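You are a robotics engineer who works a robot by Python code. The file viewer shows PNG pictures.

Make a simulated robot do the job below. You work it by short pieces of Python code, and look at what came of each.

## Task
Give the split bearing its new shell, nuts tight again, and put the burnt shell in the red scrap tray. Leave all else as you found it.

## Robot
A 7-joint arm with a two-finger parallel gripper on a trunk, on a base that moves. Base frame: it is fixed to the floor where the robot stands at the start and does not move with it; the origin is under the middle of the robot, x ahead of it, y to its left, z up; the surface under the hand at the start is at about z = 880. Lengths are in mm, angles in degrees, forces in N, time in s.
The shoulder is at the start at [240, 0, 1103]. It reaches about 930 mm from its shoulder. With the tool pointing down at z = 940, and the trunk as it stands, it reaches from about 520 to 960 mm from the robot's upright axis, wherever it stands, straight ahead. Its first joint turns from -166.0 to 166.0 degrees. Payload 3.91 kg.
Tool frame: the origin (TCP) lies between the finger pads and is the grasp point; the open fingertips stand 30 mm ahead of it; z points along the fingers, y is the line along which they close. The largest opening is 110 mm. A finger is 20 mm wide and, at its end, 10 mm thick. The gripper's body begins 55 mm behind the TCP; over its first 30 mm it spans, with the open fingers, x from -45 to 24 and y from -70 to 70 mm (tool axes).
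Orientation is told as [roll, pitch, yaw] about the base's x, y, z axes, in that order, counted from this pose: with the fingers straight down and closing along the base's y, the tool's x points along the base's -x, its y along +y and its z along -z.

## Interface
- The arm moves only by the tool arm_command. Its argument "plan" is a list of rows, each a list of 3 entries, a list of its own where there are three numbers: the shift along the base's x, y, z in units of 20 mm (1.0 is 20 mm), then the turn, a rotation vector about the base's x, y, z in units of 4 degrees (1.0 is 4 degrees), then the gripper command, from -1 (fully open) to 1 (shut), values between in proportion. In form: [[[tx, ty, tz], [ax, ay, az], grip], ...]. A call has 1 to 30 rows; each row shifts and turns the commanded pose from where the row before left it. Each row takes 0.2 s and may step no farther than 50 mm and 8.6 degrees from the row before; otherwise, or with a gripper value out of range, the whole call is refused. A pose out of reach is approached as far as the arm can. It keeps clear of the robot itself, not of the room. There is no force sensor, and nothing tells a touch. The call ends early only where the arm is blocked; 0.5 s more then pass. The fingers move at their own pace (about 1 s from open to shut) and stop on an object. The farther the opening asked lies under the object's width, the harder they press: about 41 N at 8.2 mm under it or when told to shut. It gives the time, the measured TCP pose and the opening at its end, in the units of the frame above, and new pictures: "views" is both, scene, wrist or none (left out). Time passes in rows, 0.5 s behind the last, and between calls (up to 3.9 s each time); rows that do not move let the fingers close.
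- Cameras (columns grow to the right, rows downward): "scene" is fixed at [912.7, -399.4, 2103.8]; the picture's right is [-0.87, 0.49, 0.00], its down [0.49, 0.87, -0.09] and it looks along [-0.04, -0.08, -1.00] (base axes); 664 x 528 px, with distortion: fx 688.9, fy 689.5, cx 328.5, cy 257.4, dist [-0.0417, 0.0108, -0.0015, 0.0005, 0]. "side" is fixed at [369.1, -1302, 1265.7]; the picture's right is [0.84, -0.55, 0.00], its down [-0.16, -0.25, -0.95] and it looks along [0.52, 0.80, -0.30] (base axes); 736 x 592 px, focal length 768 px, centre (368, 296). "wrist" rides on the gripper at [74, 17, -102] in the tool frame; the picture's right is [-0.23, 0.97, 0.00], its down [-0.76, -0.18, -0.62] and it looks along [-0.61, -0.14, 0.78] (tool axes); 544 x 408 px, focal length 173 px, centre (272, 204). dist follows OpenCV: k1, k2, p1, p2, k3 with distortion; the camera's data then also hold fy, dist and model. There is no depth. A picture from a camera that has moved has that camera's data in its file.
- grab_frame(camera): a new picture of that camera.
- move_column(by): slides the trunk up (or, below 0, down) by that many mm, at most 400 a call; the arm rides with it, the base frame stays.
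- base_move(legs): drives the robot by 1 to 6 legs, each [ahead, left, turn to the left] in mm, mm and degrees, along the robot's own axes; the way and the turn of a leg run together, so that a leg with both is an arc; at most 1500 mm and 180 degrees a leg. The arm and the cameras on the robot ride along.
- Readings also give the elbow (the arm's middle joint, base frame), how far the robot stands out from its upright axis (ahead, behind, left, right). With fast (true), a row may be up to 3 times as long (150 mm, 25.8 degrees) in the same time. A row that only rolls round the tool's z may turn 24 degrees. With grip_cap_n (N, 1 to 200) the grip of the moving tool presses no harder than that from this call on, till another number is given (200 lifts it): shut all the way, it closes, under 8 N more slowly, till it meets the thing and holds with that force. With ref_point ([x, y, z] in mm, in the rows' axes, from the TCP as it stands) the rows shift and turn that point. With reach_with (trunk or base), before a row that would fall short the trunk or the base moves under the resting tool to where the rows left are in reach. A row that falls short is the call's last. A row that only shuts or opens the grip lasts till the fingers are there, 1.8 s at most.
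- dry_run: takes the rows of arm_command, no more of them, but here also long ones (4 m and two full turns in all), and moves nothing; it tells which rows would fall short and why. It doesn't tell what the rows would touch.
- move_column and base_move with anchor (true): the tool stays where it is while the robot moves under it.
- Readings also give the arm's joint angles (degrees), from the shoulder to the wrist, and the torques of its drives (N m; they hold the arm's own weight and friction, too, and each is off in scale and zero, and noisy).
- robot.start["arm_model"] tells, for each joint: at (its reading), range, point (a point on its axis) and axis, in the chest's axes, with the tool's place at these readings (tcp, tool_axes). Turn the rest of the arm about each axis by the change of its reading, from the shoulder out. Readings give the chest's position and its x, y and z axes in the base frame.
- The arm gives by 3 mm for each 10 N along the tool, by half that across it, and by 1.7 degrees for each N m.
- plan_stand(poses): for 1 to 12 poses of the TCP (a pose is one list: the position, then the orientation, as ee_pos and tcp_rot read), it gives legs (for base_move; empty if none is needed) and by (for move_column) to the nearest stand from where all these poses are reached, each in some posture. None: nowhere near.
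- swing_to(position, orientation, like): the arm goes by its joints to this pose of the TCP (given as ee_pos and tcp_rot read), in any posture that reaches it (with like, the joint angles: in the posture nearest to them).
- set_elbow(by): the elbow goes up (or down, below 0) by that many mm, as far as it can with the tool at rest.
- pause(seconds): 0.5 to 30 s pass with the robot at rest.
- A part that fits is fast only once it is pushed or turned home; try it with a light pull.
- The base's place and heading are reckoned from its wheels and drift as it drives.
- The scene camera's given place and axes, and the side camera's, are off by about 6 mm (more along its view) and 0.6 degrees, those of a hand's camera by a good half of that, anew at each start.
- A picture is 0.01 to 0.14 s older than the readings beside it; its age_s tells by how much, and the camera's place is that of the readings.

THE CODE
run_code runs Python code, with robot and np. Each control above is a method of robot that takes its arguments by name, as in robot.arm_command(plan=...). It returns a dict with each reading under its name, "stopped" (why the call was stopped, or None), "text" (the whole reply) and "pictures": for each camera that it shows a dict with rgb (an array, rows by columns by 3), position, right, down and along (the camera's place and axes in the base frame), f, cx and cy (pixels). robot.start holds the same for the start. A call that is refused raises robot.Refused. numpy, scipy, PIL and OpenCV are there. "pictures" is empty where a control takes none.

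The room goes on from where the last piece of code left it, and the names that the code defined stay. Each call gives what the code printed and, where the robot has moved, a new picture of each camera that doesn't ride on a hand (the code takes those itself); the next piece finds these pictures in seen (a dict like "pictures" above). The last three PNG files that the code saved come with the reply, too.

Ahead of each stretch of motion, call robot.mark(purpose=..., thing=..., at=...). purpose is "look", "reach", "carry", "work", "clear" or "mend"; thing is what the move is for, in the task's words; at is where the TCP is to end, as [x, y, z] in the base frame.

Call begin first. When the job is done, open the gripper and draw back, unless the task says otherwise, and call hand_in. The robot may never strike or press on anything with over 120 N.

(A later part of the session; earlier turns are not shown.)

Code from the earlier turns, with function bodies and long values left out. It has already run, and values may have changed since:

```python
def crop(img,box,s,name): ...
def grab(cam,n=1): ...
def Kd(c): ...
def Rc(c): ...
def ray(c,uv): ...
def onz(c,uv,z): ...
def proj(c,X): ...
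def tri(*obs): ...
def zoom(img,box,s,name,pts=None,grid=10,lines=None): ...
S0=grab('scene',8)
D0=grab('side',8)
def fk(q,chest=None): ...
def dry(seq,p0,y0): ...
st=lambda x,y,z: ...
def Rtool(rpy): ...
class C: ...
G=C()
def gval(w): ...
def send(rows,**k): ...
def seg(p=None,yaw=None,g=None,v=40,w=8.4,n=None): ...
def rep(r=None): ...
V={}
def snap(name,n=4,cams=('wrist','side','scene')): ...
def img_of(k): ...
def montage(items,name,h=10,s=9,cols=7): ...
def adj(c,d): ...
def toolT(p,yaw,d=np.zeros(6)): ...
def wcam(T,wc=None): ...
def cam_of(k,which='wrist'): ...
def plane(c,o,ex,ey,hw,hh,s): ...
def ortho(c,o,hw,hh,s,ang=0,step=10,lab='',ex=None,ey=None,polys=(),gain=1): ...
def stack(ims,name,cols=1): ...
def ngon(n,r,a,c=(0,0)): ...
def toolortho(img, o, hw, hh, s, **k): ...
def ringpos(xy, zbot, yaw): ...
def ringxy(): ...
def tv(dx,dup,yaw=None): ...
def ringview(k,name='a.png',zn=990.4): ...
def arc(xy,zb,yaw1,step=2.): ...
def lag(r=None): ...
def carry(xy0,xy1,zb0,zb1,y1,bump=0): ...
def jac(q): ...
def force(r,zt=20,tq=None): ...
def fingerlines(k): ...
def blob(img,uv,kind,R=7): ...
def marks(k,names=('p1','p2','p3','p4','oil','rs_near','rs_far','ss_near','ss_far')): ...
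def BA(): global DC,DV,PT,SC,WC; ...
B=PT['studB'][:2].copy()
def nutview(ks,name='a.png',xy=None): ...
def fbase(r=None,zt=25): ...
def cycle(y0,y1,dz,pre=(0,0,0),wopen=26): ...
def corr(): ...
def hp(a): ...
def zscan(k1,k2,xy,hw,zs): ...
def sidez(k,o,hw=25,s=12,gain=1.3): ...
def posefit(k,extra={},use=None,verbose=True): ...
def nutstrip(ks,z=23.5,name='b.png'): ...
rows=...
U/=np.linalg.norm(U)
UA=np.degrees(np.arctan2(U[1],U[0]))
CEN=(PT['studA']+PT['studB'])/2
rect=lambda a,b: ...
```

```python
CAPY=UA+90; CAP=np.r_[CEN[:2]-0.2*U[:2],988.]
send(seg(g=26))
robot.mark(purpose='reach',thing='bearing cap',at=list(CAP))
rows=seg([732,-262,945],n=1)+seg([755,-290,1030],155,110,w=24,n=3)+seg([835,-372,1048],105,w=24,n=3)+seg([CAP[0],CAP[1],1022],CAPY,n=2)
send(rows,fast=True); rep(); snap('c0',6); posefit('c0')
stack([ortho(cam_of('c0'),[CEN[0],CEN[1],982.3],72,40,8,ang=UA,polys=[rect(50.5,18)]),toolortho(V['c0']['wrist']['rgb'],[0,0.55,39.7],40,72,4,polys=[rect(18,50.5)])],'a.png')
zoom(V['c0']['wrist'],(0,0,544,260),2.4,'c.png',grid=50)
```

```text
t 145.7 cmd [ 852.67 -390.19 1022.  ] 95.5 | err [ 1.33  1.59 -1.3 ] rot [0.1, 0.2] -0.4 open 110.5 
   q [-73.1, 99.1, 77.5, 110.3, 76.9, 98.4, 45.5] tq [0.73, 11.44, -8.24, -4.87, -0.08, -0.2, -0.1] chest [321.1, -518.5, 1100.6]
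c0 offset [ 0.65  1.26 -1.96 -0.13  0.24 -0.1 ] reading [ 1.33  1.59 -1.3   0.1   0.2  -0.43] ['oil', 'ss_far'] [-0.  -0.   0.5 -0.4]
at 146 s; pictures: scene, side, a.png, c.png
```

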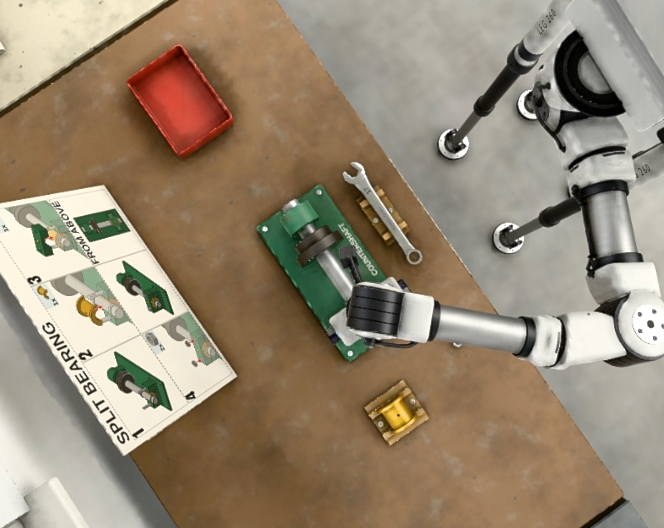

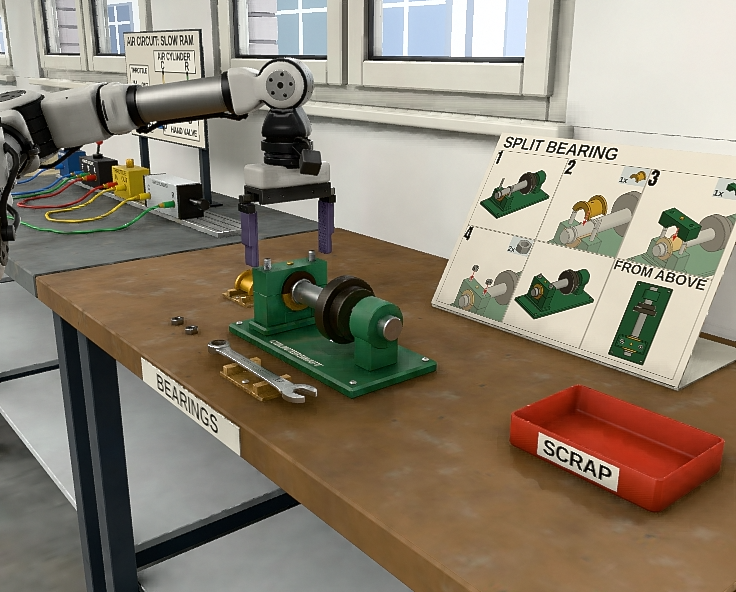

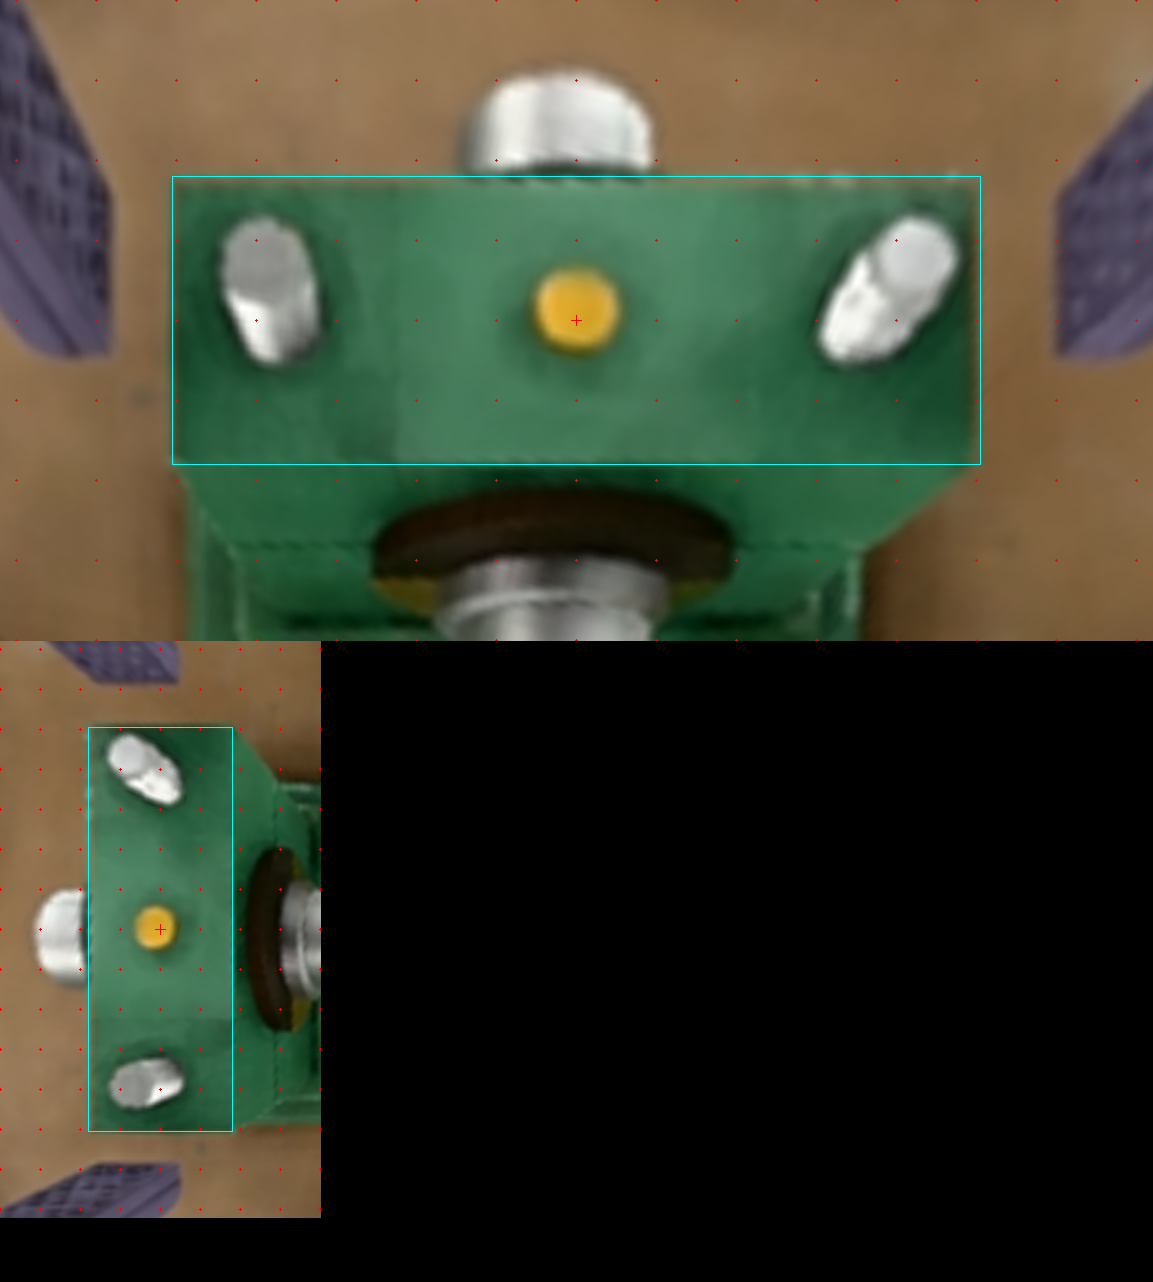

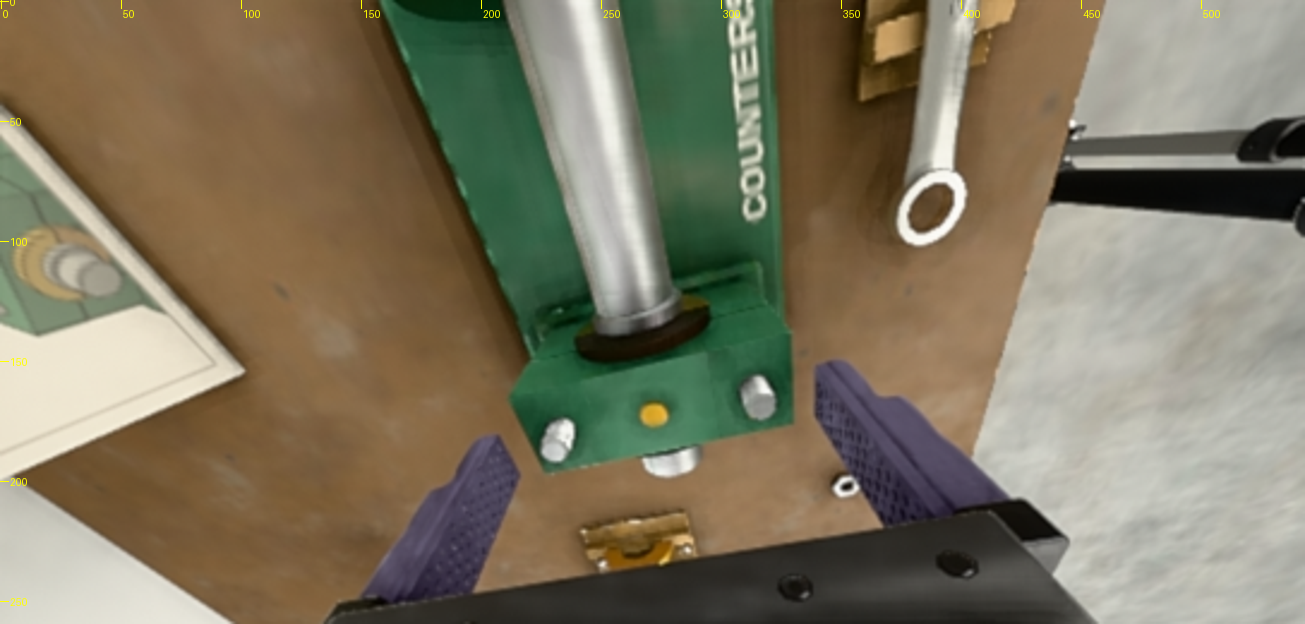

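```python
G.p=G.p+[0.1,1.2,-1.7]
send(seg(CAP+[0,0,12],n=1)+seg(CAP,n=2)+seg(g=0)); rep(); print(fbase()); snap('c1',6); posefit('c1')
robot.mark(purpose='carry',thing='bearing cap to the table',at=[765,-185,920])
send(seg(CAP+[0,0,10],n=3)); rep(); print(fbase()); snap('c2',4)
zoom(V['c2']['side'],(230,215,350,320),10,'a.png')
stack([toolortho(V[k]['wrist']['rgb'],[0,0.55,5.7],40,72,6,polys=[rect(18,50.5)]) for k in('c1','c2')],'b.png',2)
```

```text
t 147.7 cmd [ 852.67 -390.19  988.  ] 95.5 | err [-0.07 -0.71  1.2 ] rot [0.1, 0.1] -0.2 open 102.1 
   q [-73.4, 96.8, 80.6, 112.2, 80.0, 95.9, 44.6] tq [0.37, 11.18, -8.97, -3.96, 0.07, -0.43, -0.07] chest [320.9, -518.4, 1100.6]
(array([ 1.48, -0.46]), np.float64(0.029969586348284952))
c1 offset [ 0.31 -0.92  1.08  0.05  0.05 -0.12] reading [-0.07 -0.71  1.2   0.1   0.1  -0.23] ['oil'] [-0.1 -0. ]
t 148.7 cmd [ 852.67 -390.19  998.  ] 95.5 | err [ 0.33 -0.71 -1.3 ] rot [0.1, 0.2] -0.2 open 102.1 
   q [-73.5, 97.4, 79.8, 112.0, 79.2, 96.4, 44.7] tq [0.4, 12.35, -9.88, -5.09, -0.42, 0.21, 0.01] chest [321.3, -518.3, 1100.5]
(array([-2. , -0.3]), np.float64(-0.049944403891040615))
at 149 s; pictures: scene, side, a.png, b.png
```

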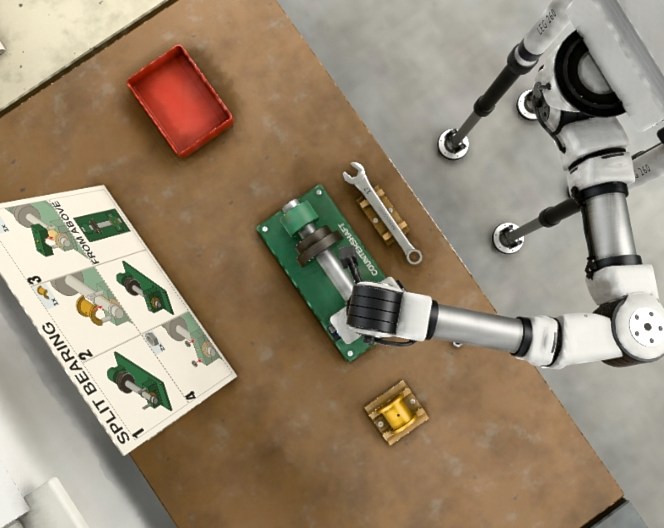

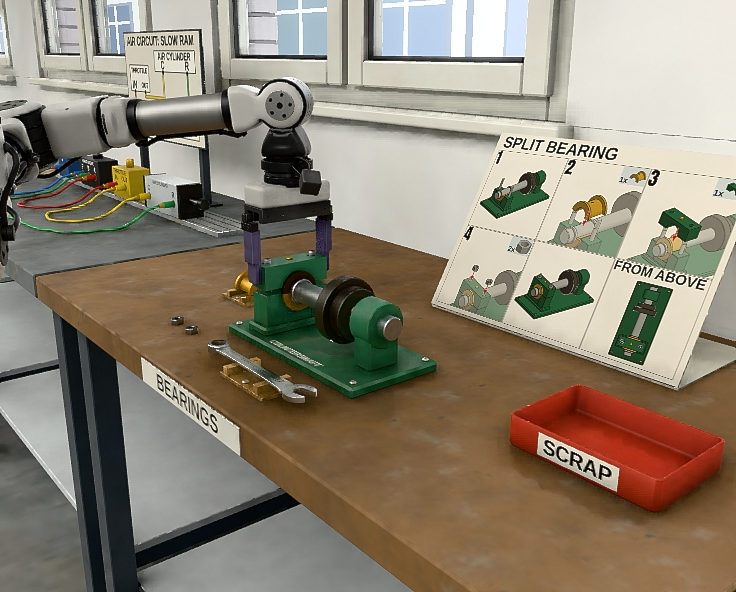

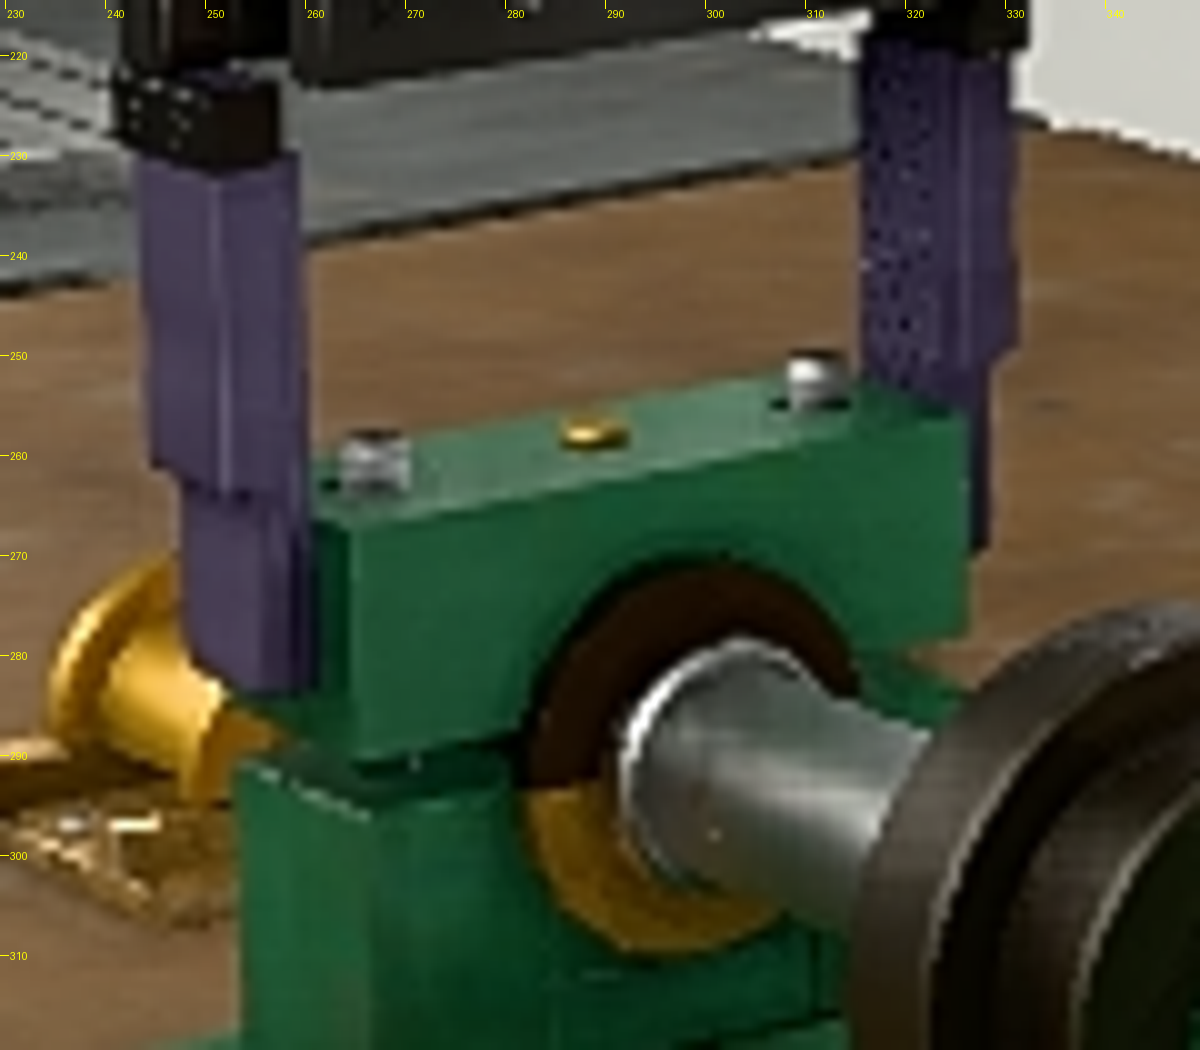

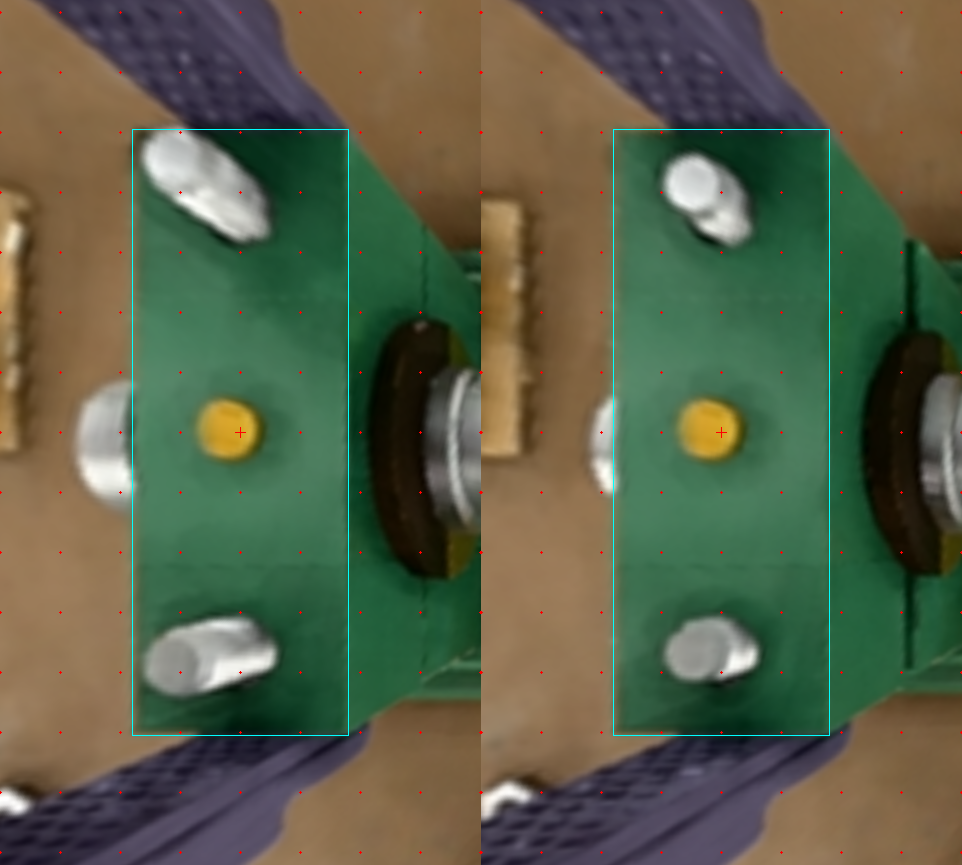

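```python
send(seg(CAP+[0,0,56],n=6)); rep(); print(fbase()); snap('c3',6)
zoom(V['c3']['side'],(230,195,350,320),9,'a.png')
```

```text
t 150.4 cmd [ 852.67 -390.19 1044.  ] 95.5 | err [ 0.93 -1.51  1.2 ] rot [0.1, 0.1] -0.2 open 102.1 
   q [-73.0, 102.1, 76.6, 109.2, 73.9, 98.3, 45.7] tq [0.91, 12.04, -10.61, -6.15, -0.08, -0.15, 0.0] chest [321.3, -518.2, 1104.8]
(array([ 0.16, -0.15]), np.float64(-0.04000171058305729))
at 150 s; pictures: scene, side, a.png
```

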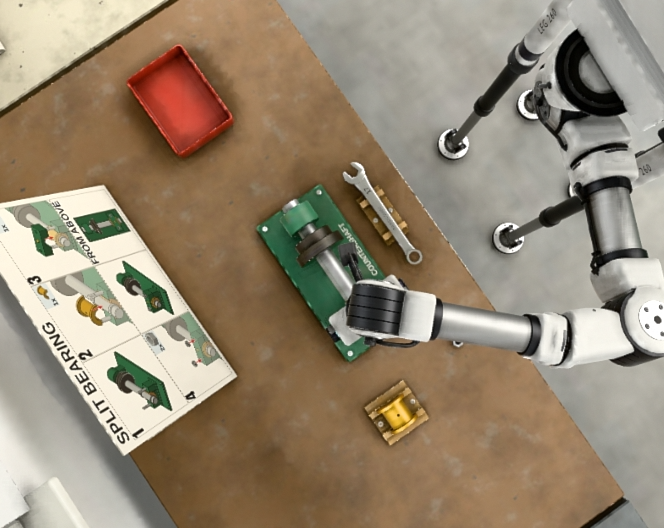

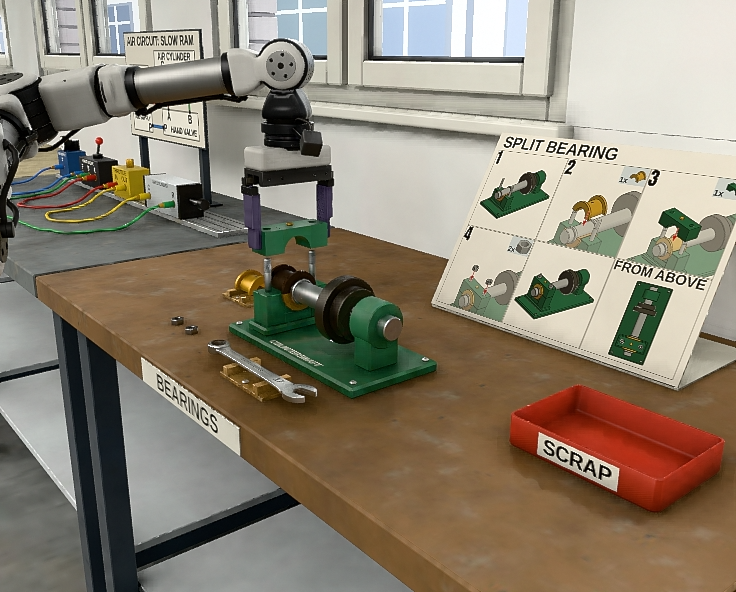

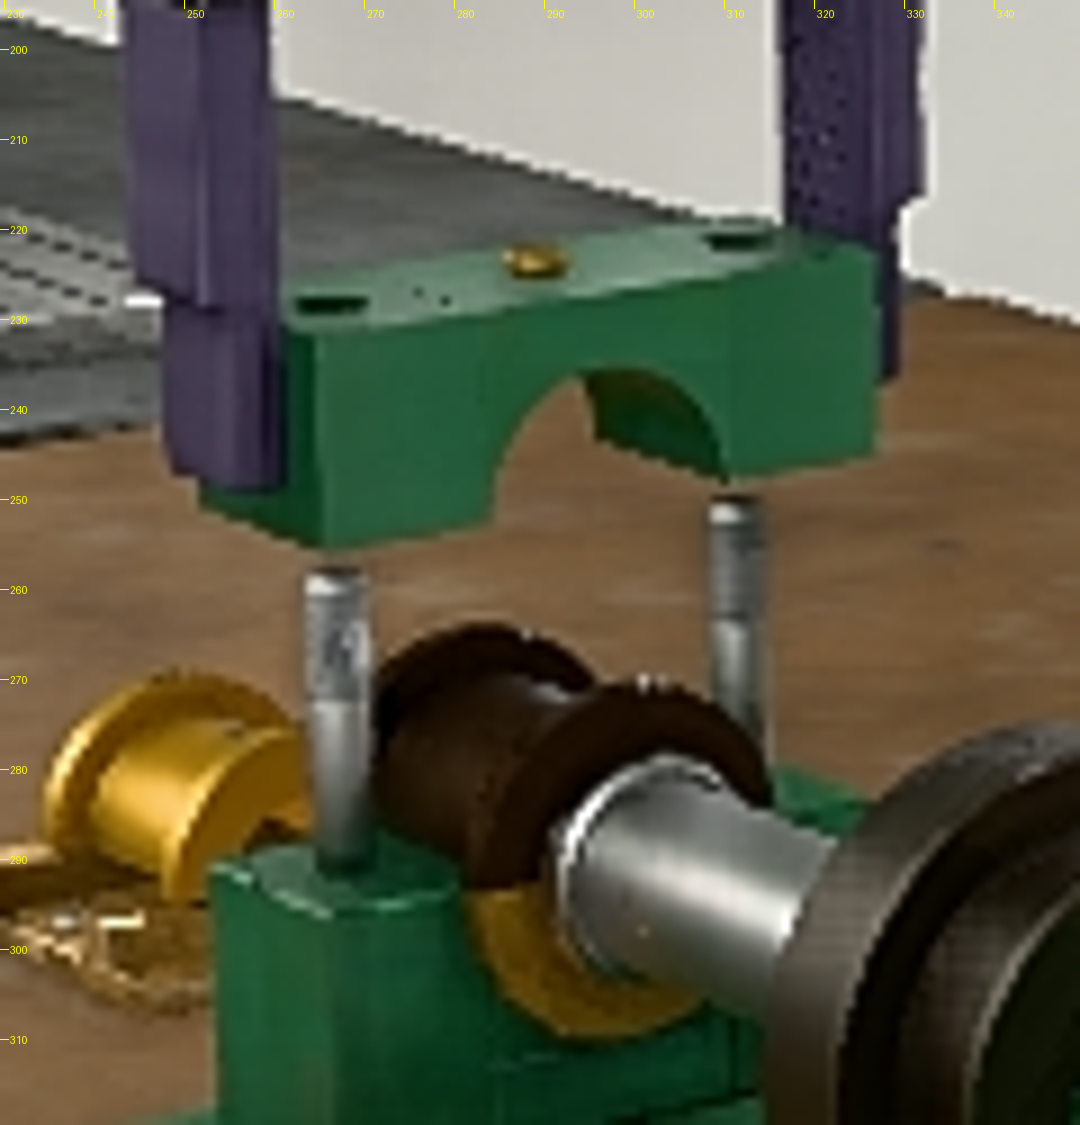

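```python
CT=np.array([760.,-185,920.])
rows=seg([835,-345,1046],n=2)+seg([775,-215,1010],n=4)+seg([760,-185,965],n=2)+seg(CT+[0,0,10],n=2)+seg(CT+[0,0,2],n=2)
send(rows); rep(); snap('c4',6); posefit('c4')
stack([sidez('c4',[760,-185,905],60,6),ortho(cam_of('c4','scene'),[CEN[0],CEN[1],970],60,60,6,ang=UA)],'a.png',2)
zoom(V['c4']['wrist'],(0,0,544,260),2.4,'c.png',grid=50)
```

```text
t 153.9 cmd [ 760. -185.  922.] 95.5 | err [-0.4  0.1  2.3] rot [0.1, 0.1] -0.2 open 102.1 
   q [-99.1, 92.7, 88.1, 108.7, 86.7, 90.9, 74.8] tq [0.1, 13.96, -10.82, -3.05, -0.15, -0.01, -0.13] chest [321.3, -518.3, 1103.6]
c4 offset [-0.16 -1.59  2.26  0.03  0.05 -0.17] reading [-0.4   0.1   2.3   0.1   0.1  -0.23] ['ss_near'] [-0.1 -0.1]
at 154 s; pictures: scene, side, a.png, c.png
```

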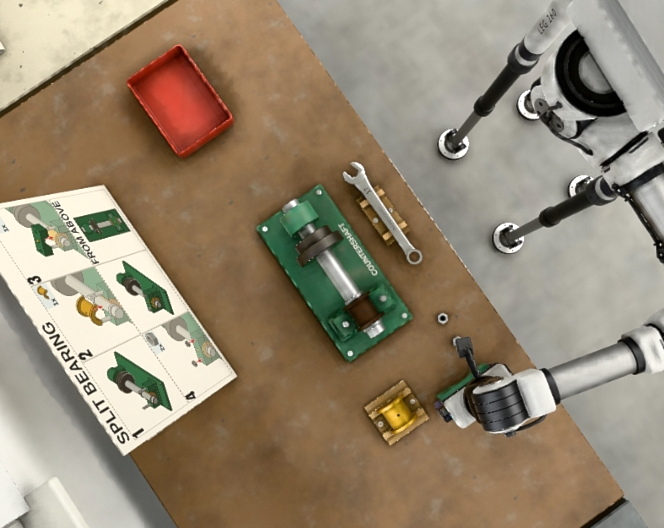

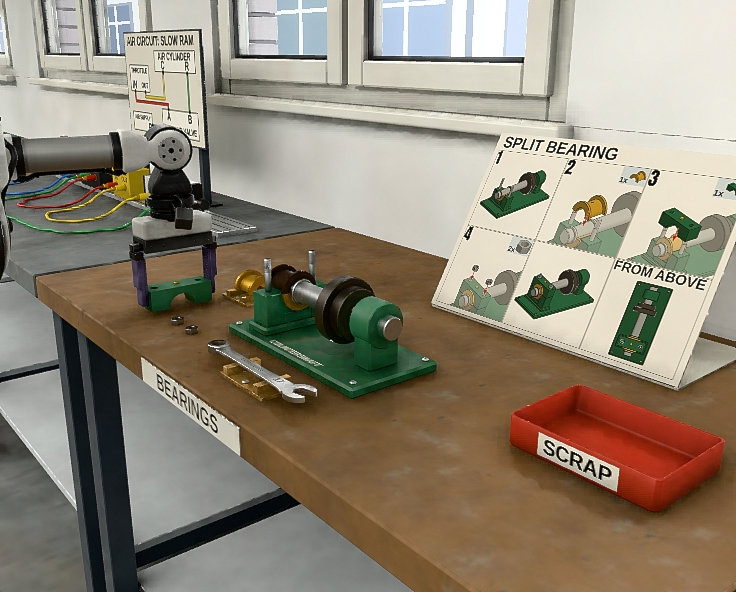

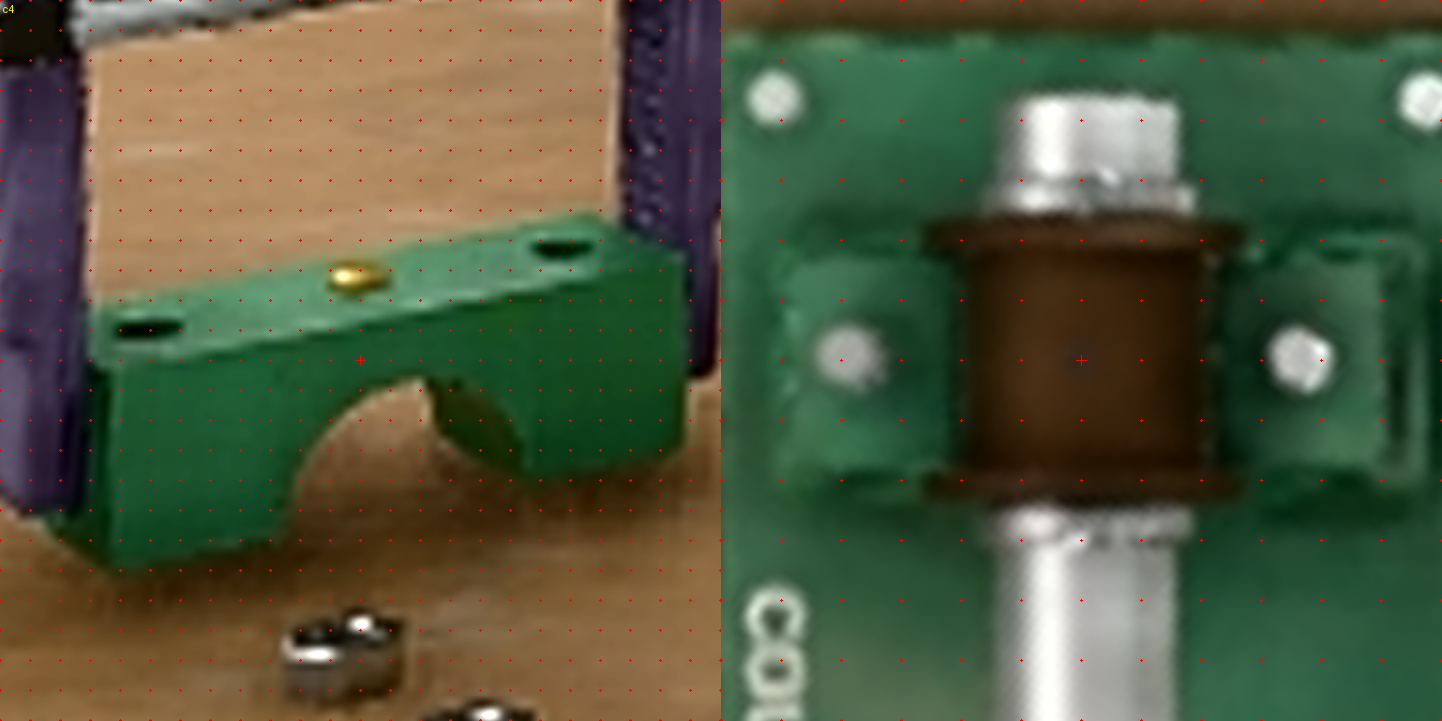

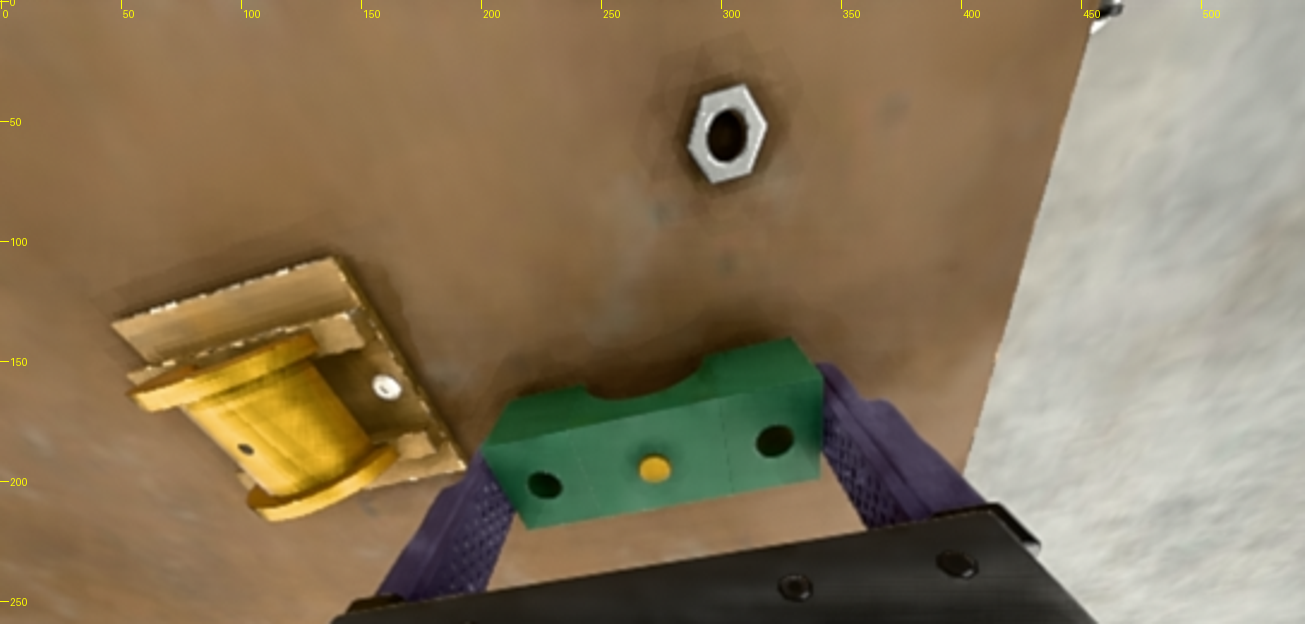

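```python
G.p=G.p+[-0.2,-0.7,2.0]
send(seg([G.p[0],G.p[1],920.3],n=2)); rep(); CT=G.p.copy()
robot.mark(purpose='clear',thing='bearing cap',at=list(CT+[0,0,45]))
send(seg(g=110)); rep(); snap('c5',4)
SH=np.r_[CEN[:2],997.7]; SHY=UA
robot.mark(purpose='reach',thing='burnt shell',at=list(SH))
rows=seg(CT+[0,0,12],n=1)+seg(CT+[0,0,45],n=1)+seg([785,-245,1035],65,62,w=24,n=3)+seg([843,-370,1046],12,w=24,n=4)+seg([SH[0],SH[1],1018],SHY,n=2)
send(rows,fast=True); rep(); snap('s0',6); posefit('s0')
stack([ortho(cam_of('s0'),[CEN[0],CEN[1],972],60,45,8,ang=UA,polys=[rect(14,23.7)])],'a.png')
zoom(V['s0']['wrist'],(130,60,420,260),4.5,'c.png',grid=50); zoom(V['s0']['side'],(240,225,340,315),11,'b.png',lines=fingerlines('s0'))
```

```text
t 154.7 cmd [ 759.8 -185.7  920.3] 95.5 | err [ 0.5  0.2 -2.2] rot [0.1, 0.1] -0.2 open 102.1 
   q [-99.1, 92.3, 88.6, 108.9, 87.2, 90.5, 74.7] tq [1.09, 13.2, -10.83, -3.37, -0.11, -0.18, 0.0] chest [321.3, -518.3, 1103.6]
t 155.5 cmd [ 759.8 -185.7  920.3] 95.5 | err [ 1.3  0.3 -0.6] rot [0.1, 0.1] -0.2 open 109.9 
   q [-99.1, 92.4, 88.5, 108.8, 87.2, 90.6, 74.7] tq [0.8, 11.72, -8.82, -2.71, -0.21, -0.06, -0.06] chest [321.0, -518.5, 1103.8]
t 158.3 cmd [ 852.87 -390.18 1018.  ] 5.5 | err [ 1.13  0.18 -1.1 ] rot [0.0, 0.0] -0.4 open 61.8 
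   q [-73.1, 99.6, 78.5, 110.7, 76.9, 97.2, 135.3] tq [0.05, 11.16, -8.56, -4.84, -0.12, -0.13, -0.09] chest [318.7, -518.8, 1102.8]
s0 offset [ 0.1  -0.63 -0.92  0.02  0.12 -0.39] reading [ 1.13  0.18 -1.1   0.    0.   -0.43] ['p1', 'p4', 'rs_far', 'ss_near'] [-0.3 -0.1  0.2  0.  -0.1 -0.3  0.1  0.3]
at 158 s; pictures: scene, side, a.png, c.png, b.png
```

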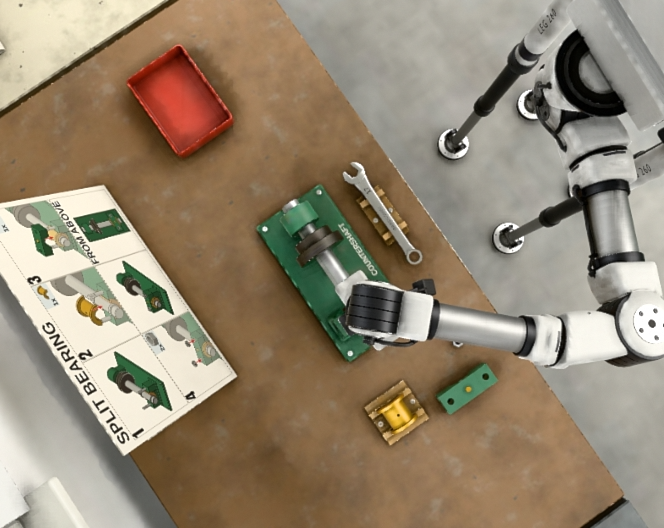

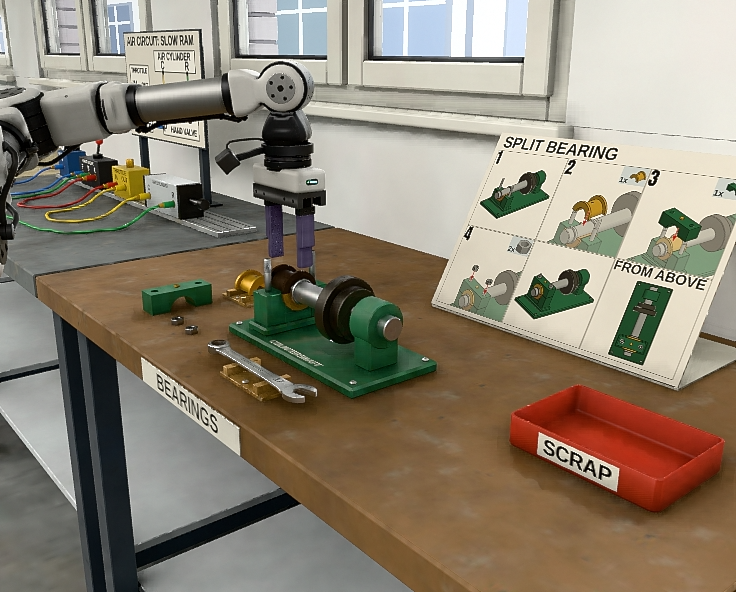

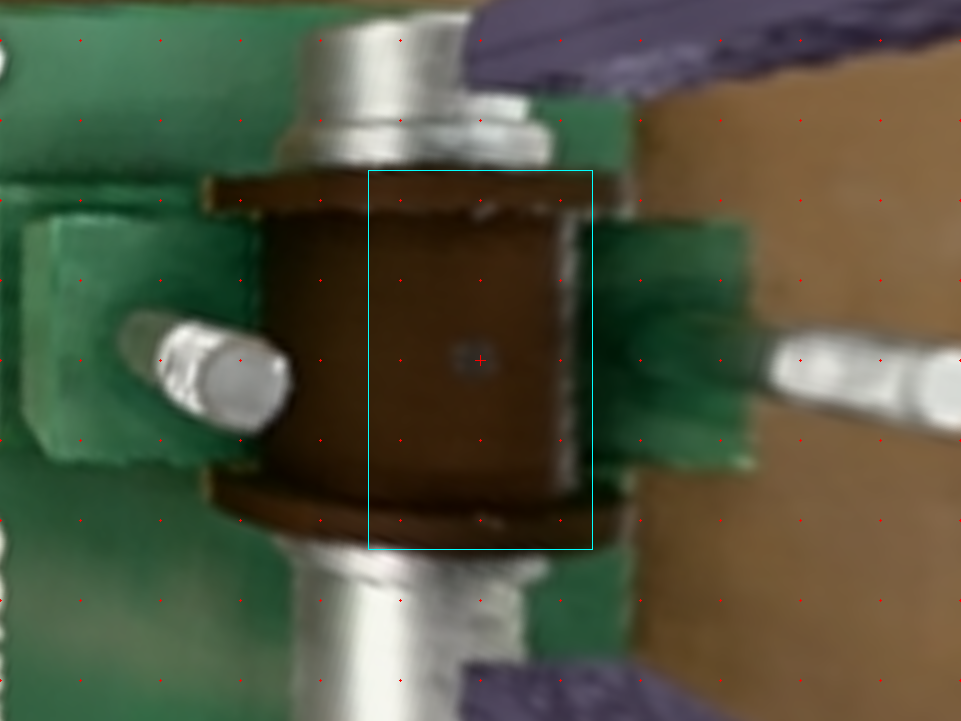

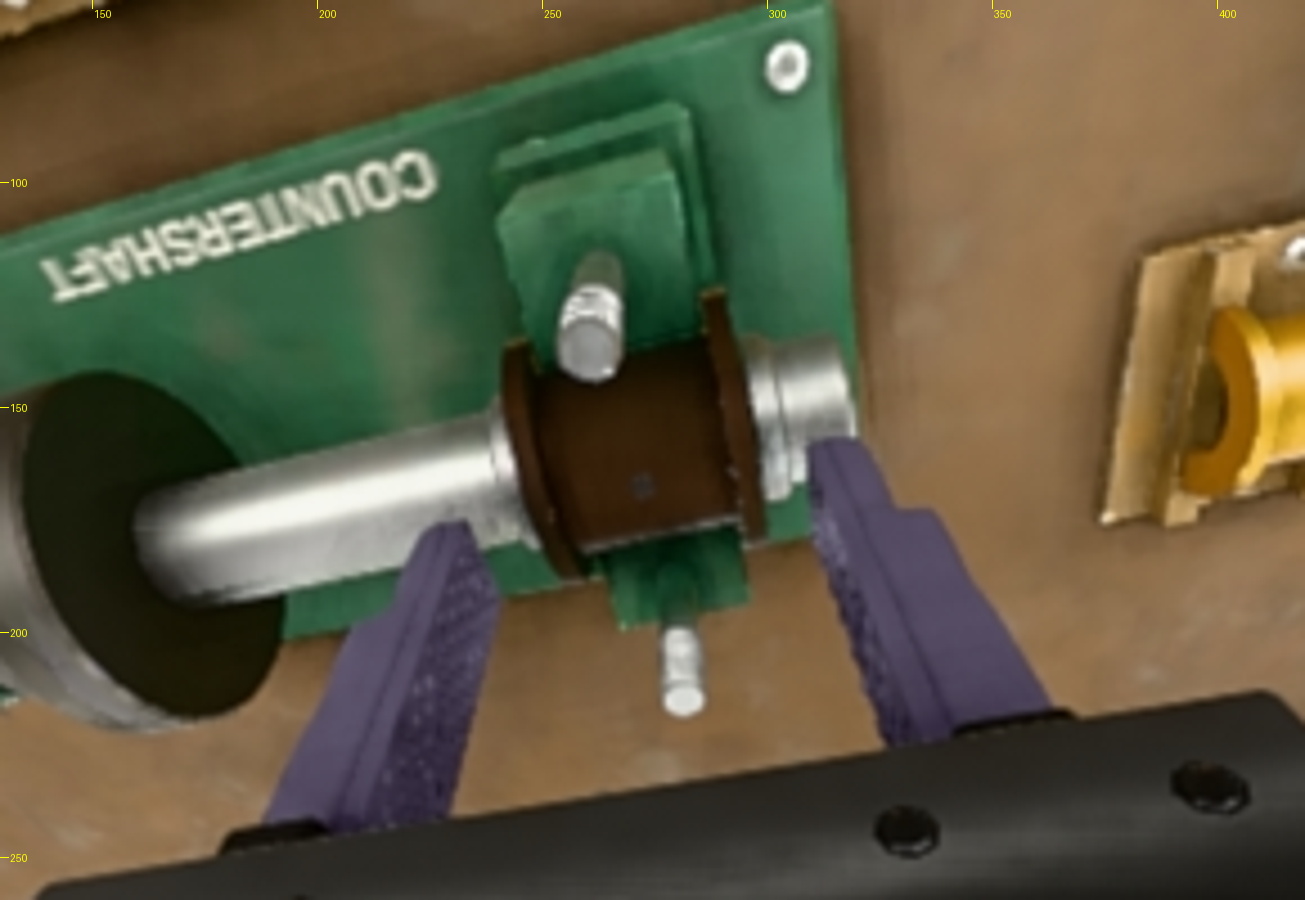

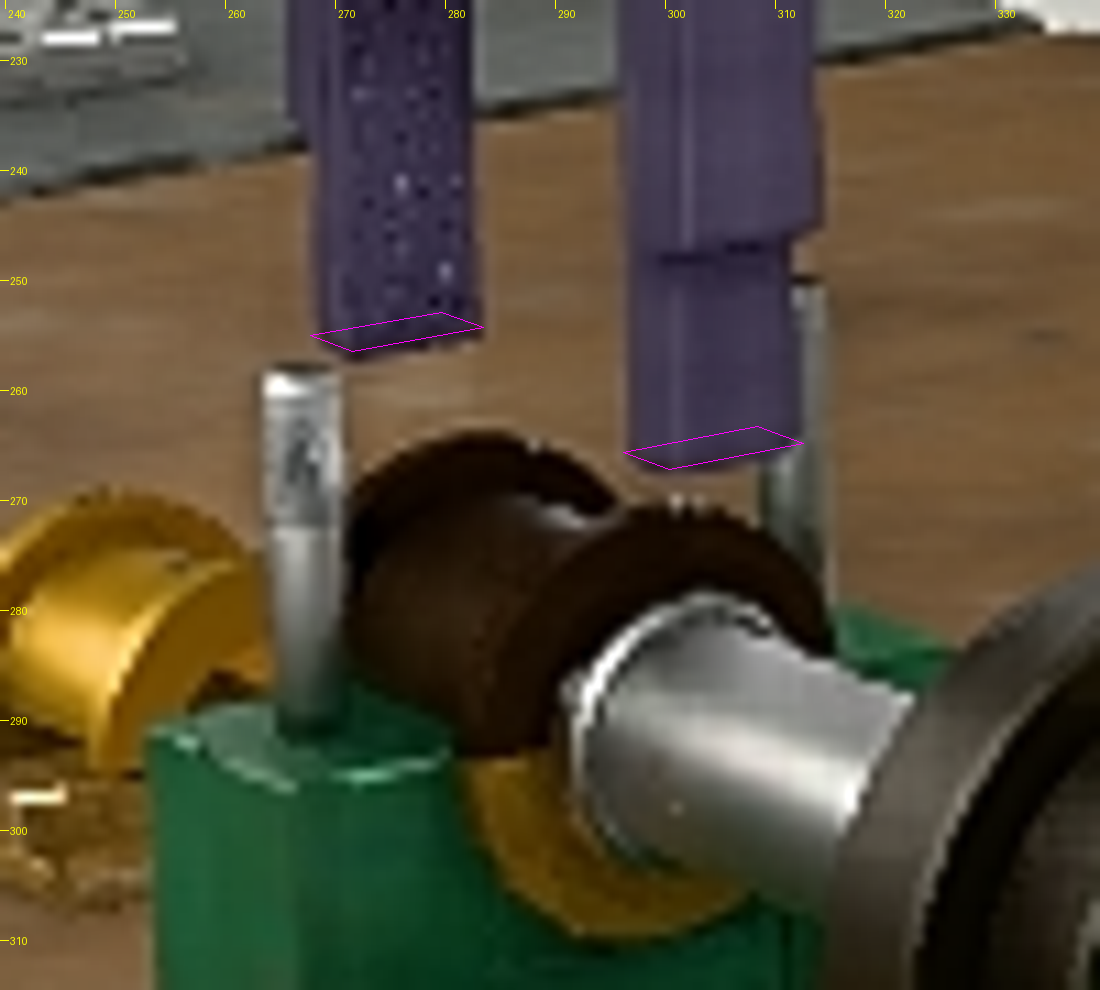

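```python
G.p=G.p+[0.1,-0.1,-1.0]; G.yaw-=0.2
send(seg(SH+[0,0,7],SHY,n=1)+seg(SH,n=2)+seg(g=0)); rep(); print(fbase()); snap('s1',6); posefit('s1')
robot.mark(purpose='carry',thing='burnt shell to the red scrap tray',at=[950,-860,933])
send(seg(SH+[0,0,8],n=2)+seg(SH+[0,0,24],n=2)); rep(); print(fbase()); snap('s2',6); posefit('s2')
zoom(V['s1']['side'],(240,225,340,315),8,'a.png');zoom(V['s2']['side'],(240,225,340,315),8,'b.png')
stack([toolortho(V[k]['wrist']['rgb'],[0,0.55,27],45,40,7,polys=[rect(10,23.7)],gain=1.5) for k in('s1','s2')],'c.png',2)
```

```text
t 160.2 cmd [ 852.87 -390.18  997.7 ] 5.5 | err [ 1.43 -0.92 -0.7 ] rot [-0.1, 0.0] 0.2 open 47.0 
   q [-73.3, 98.2, 80.4, 111.6, 78.7, 95.8, 134.6] tq [0.41, 10.92, -8.4, -4.53, -0.13, -0.09, -0.07] chest [319.0, -518.9, 1102.7]
(array([-0.21, -0.18]), np.float64(0.029998715908891454))
s1 offset [ 0.53 -0.38 -0.2  -0.01  0.29  0.18] reading [ 1.43 -0.92 -0.7  -0.1   0.    0.17] ['p1', 'p4', 'rs_far'] [ 0.2 -0.   0.2  0.2 -0.3 -0.2]
t 161.5 cmd [ 852.87 -390.18 1021.7 ] 5.5 | err [ 0.13  0.18 -0.9 ] rot [-0.1, 0.0] 0.2 open 47.0 
   q [-73.2, 99.9, 78.0, 110.5, 76.4, 97.6, 134.9] tq [0.79, 11.95, -9.22, -5.77, -0.22, 0.02, -0.03] chest [319.1, -518.9, 1102.7]
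(array([-0.82, -0.17]), np.float64(-0.009991239155340935))
s2 offset [-0.22 -0.1   0.44  0.03  0.11  0.23] reading [ 0.13  0.18 -0.9  -0.1   0.    0.17] ['p1', 'p4', 'rs_far', 'ss_near'] [-0.3  0.1  0.2  0.1 -0.2 -0.2  0.4  0. ]
at 161 s; pictures: scene, side, a.png, b.png, c.png
```

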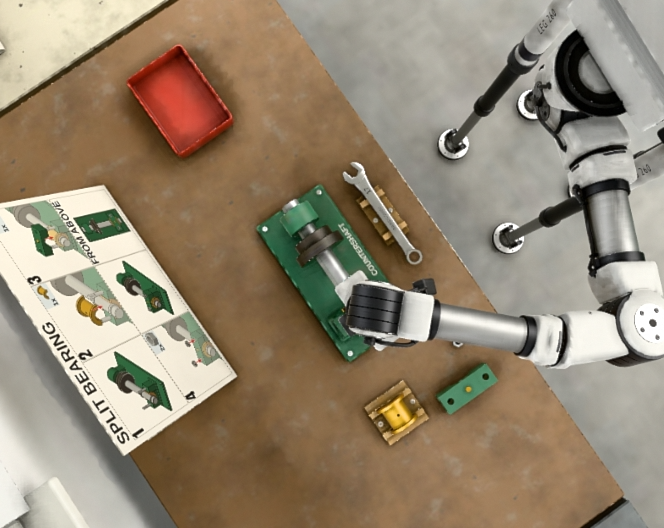

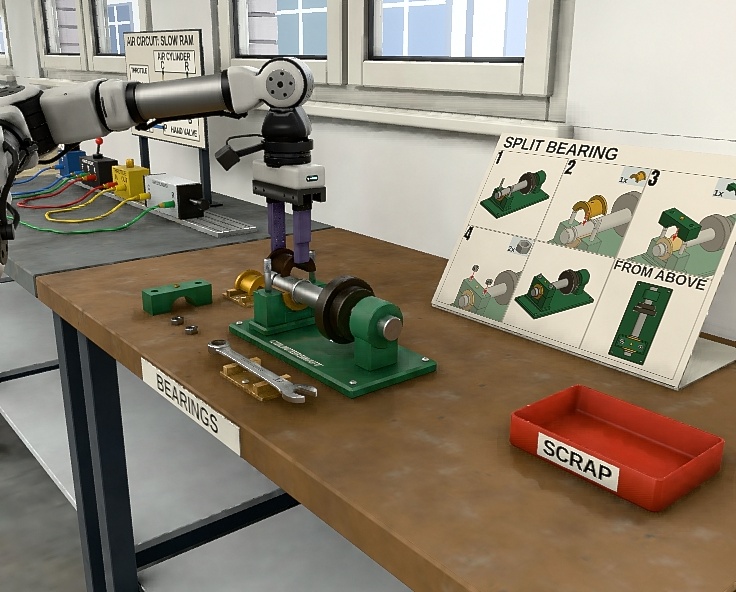

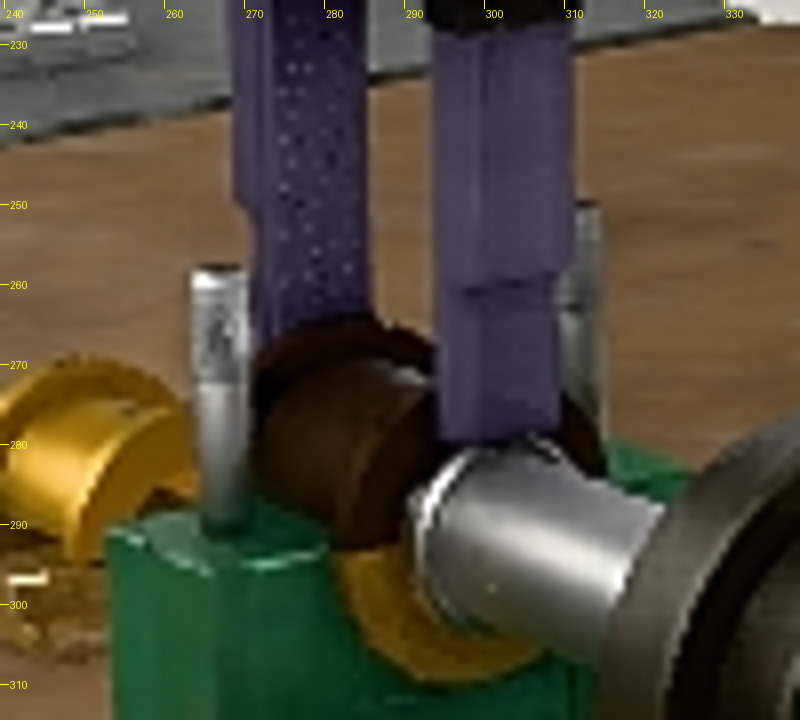

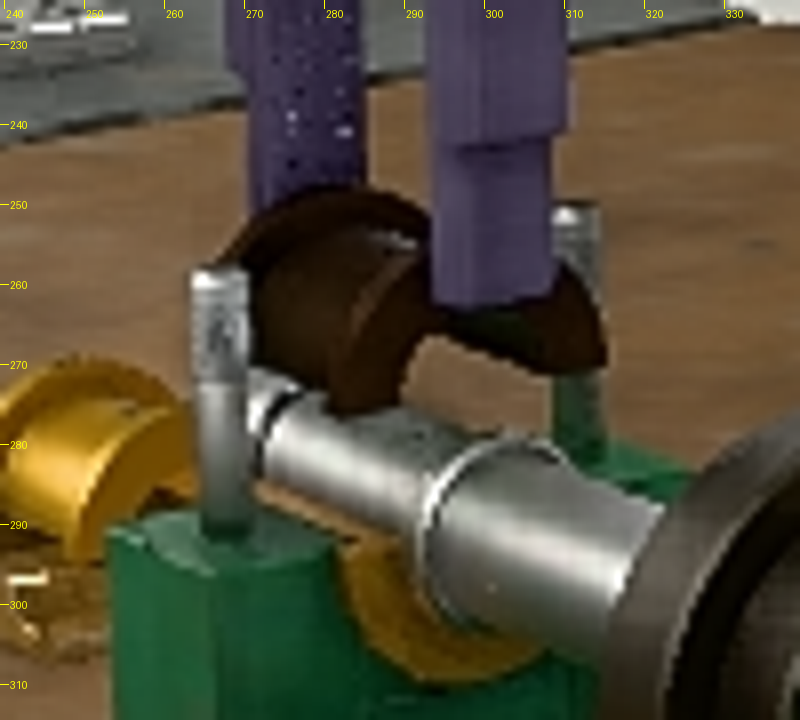

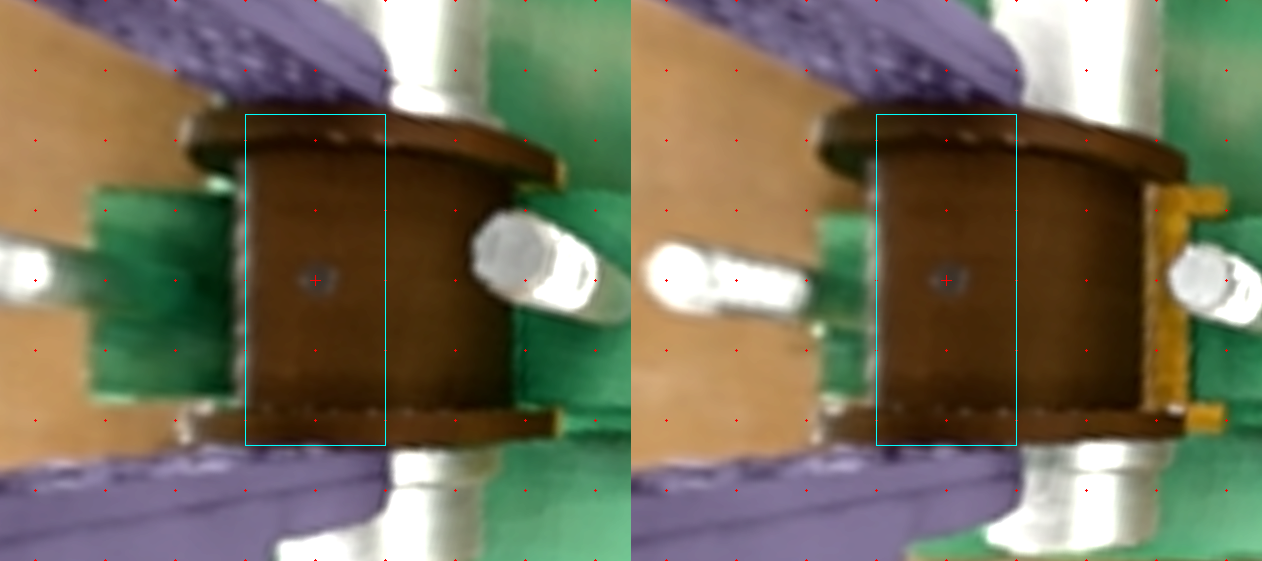

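```python
for a,b in (((233.3,120),(511,415)),((181.5,157),(579,384.5)),((127,81.5),(725,439)),((180,44),(657,480))): print(tri((SC,a),(DC,b)))
zoom(D0,(500,370,736,520),5,'a.png'); zoom(S0,(115,35,245,165),7,'b.png')
print(dry([((853,-390,1062),SHY),((950,-855,1040),SHY),((950,-855,930),SHY)],G.p,G.yaw)['text'])
```

```text
(array([ 886.6, -797.7,  910.9]), [1.8, 1.8])
(array([ 999.6, -784.7,  912.1]), [3.5, 3.5])
(array([1018.4, -951.5,  914.4]), [0.8, 0.8])
(array([ 901.9, -964.2,  915.1]), [1.1, 1.1])
every row is in reach
at 161 s; pictures: scene, side, a.png, b.png
```

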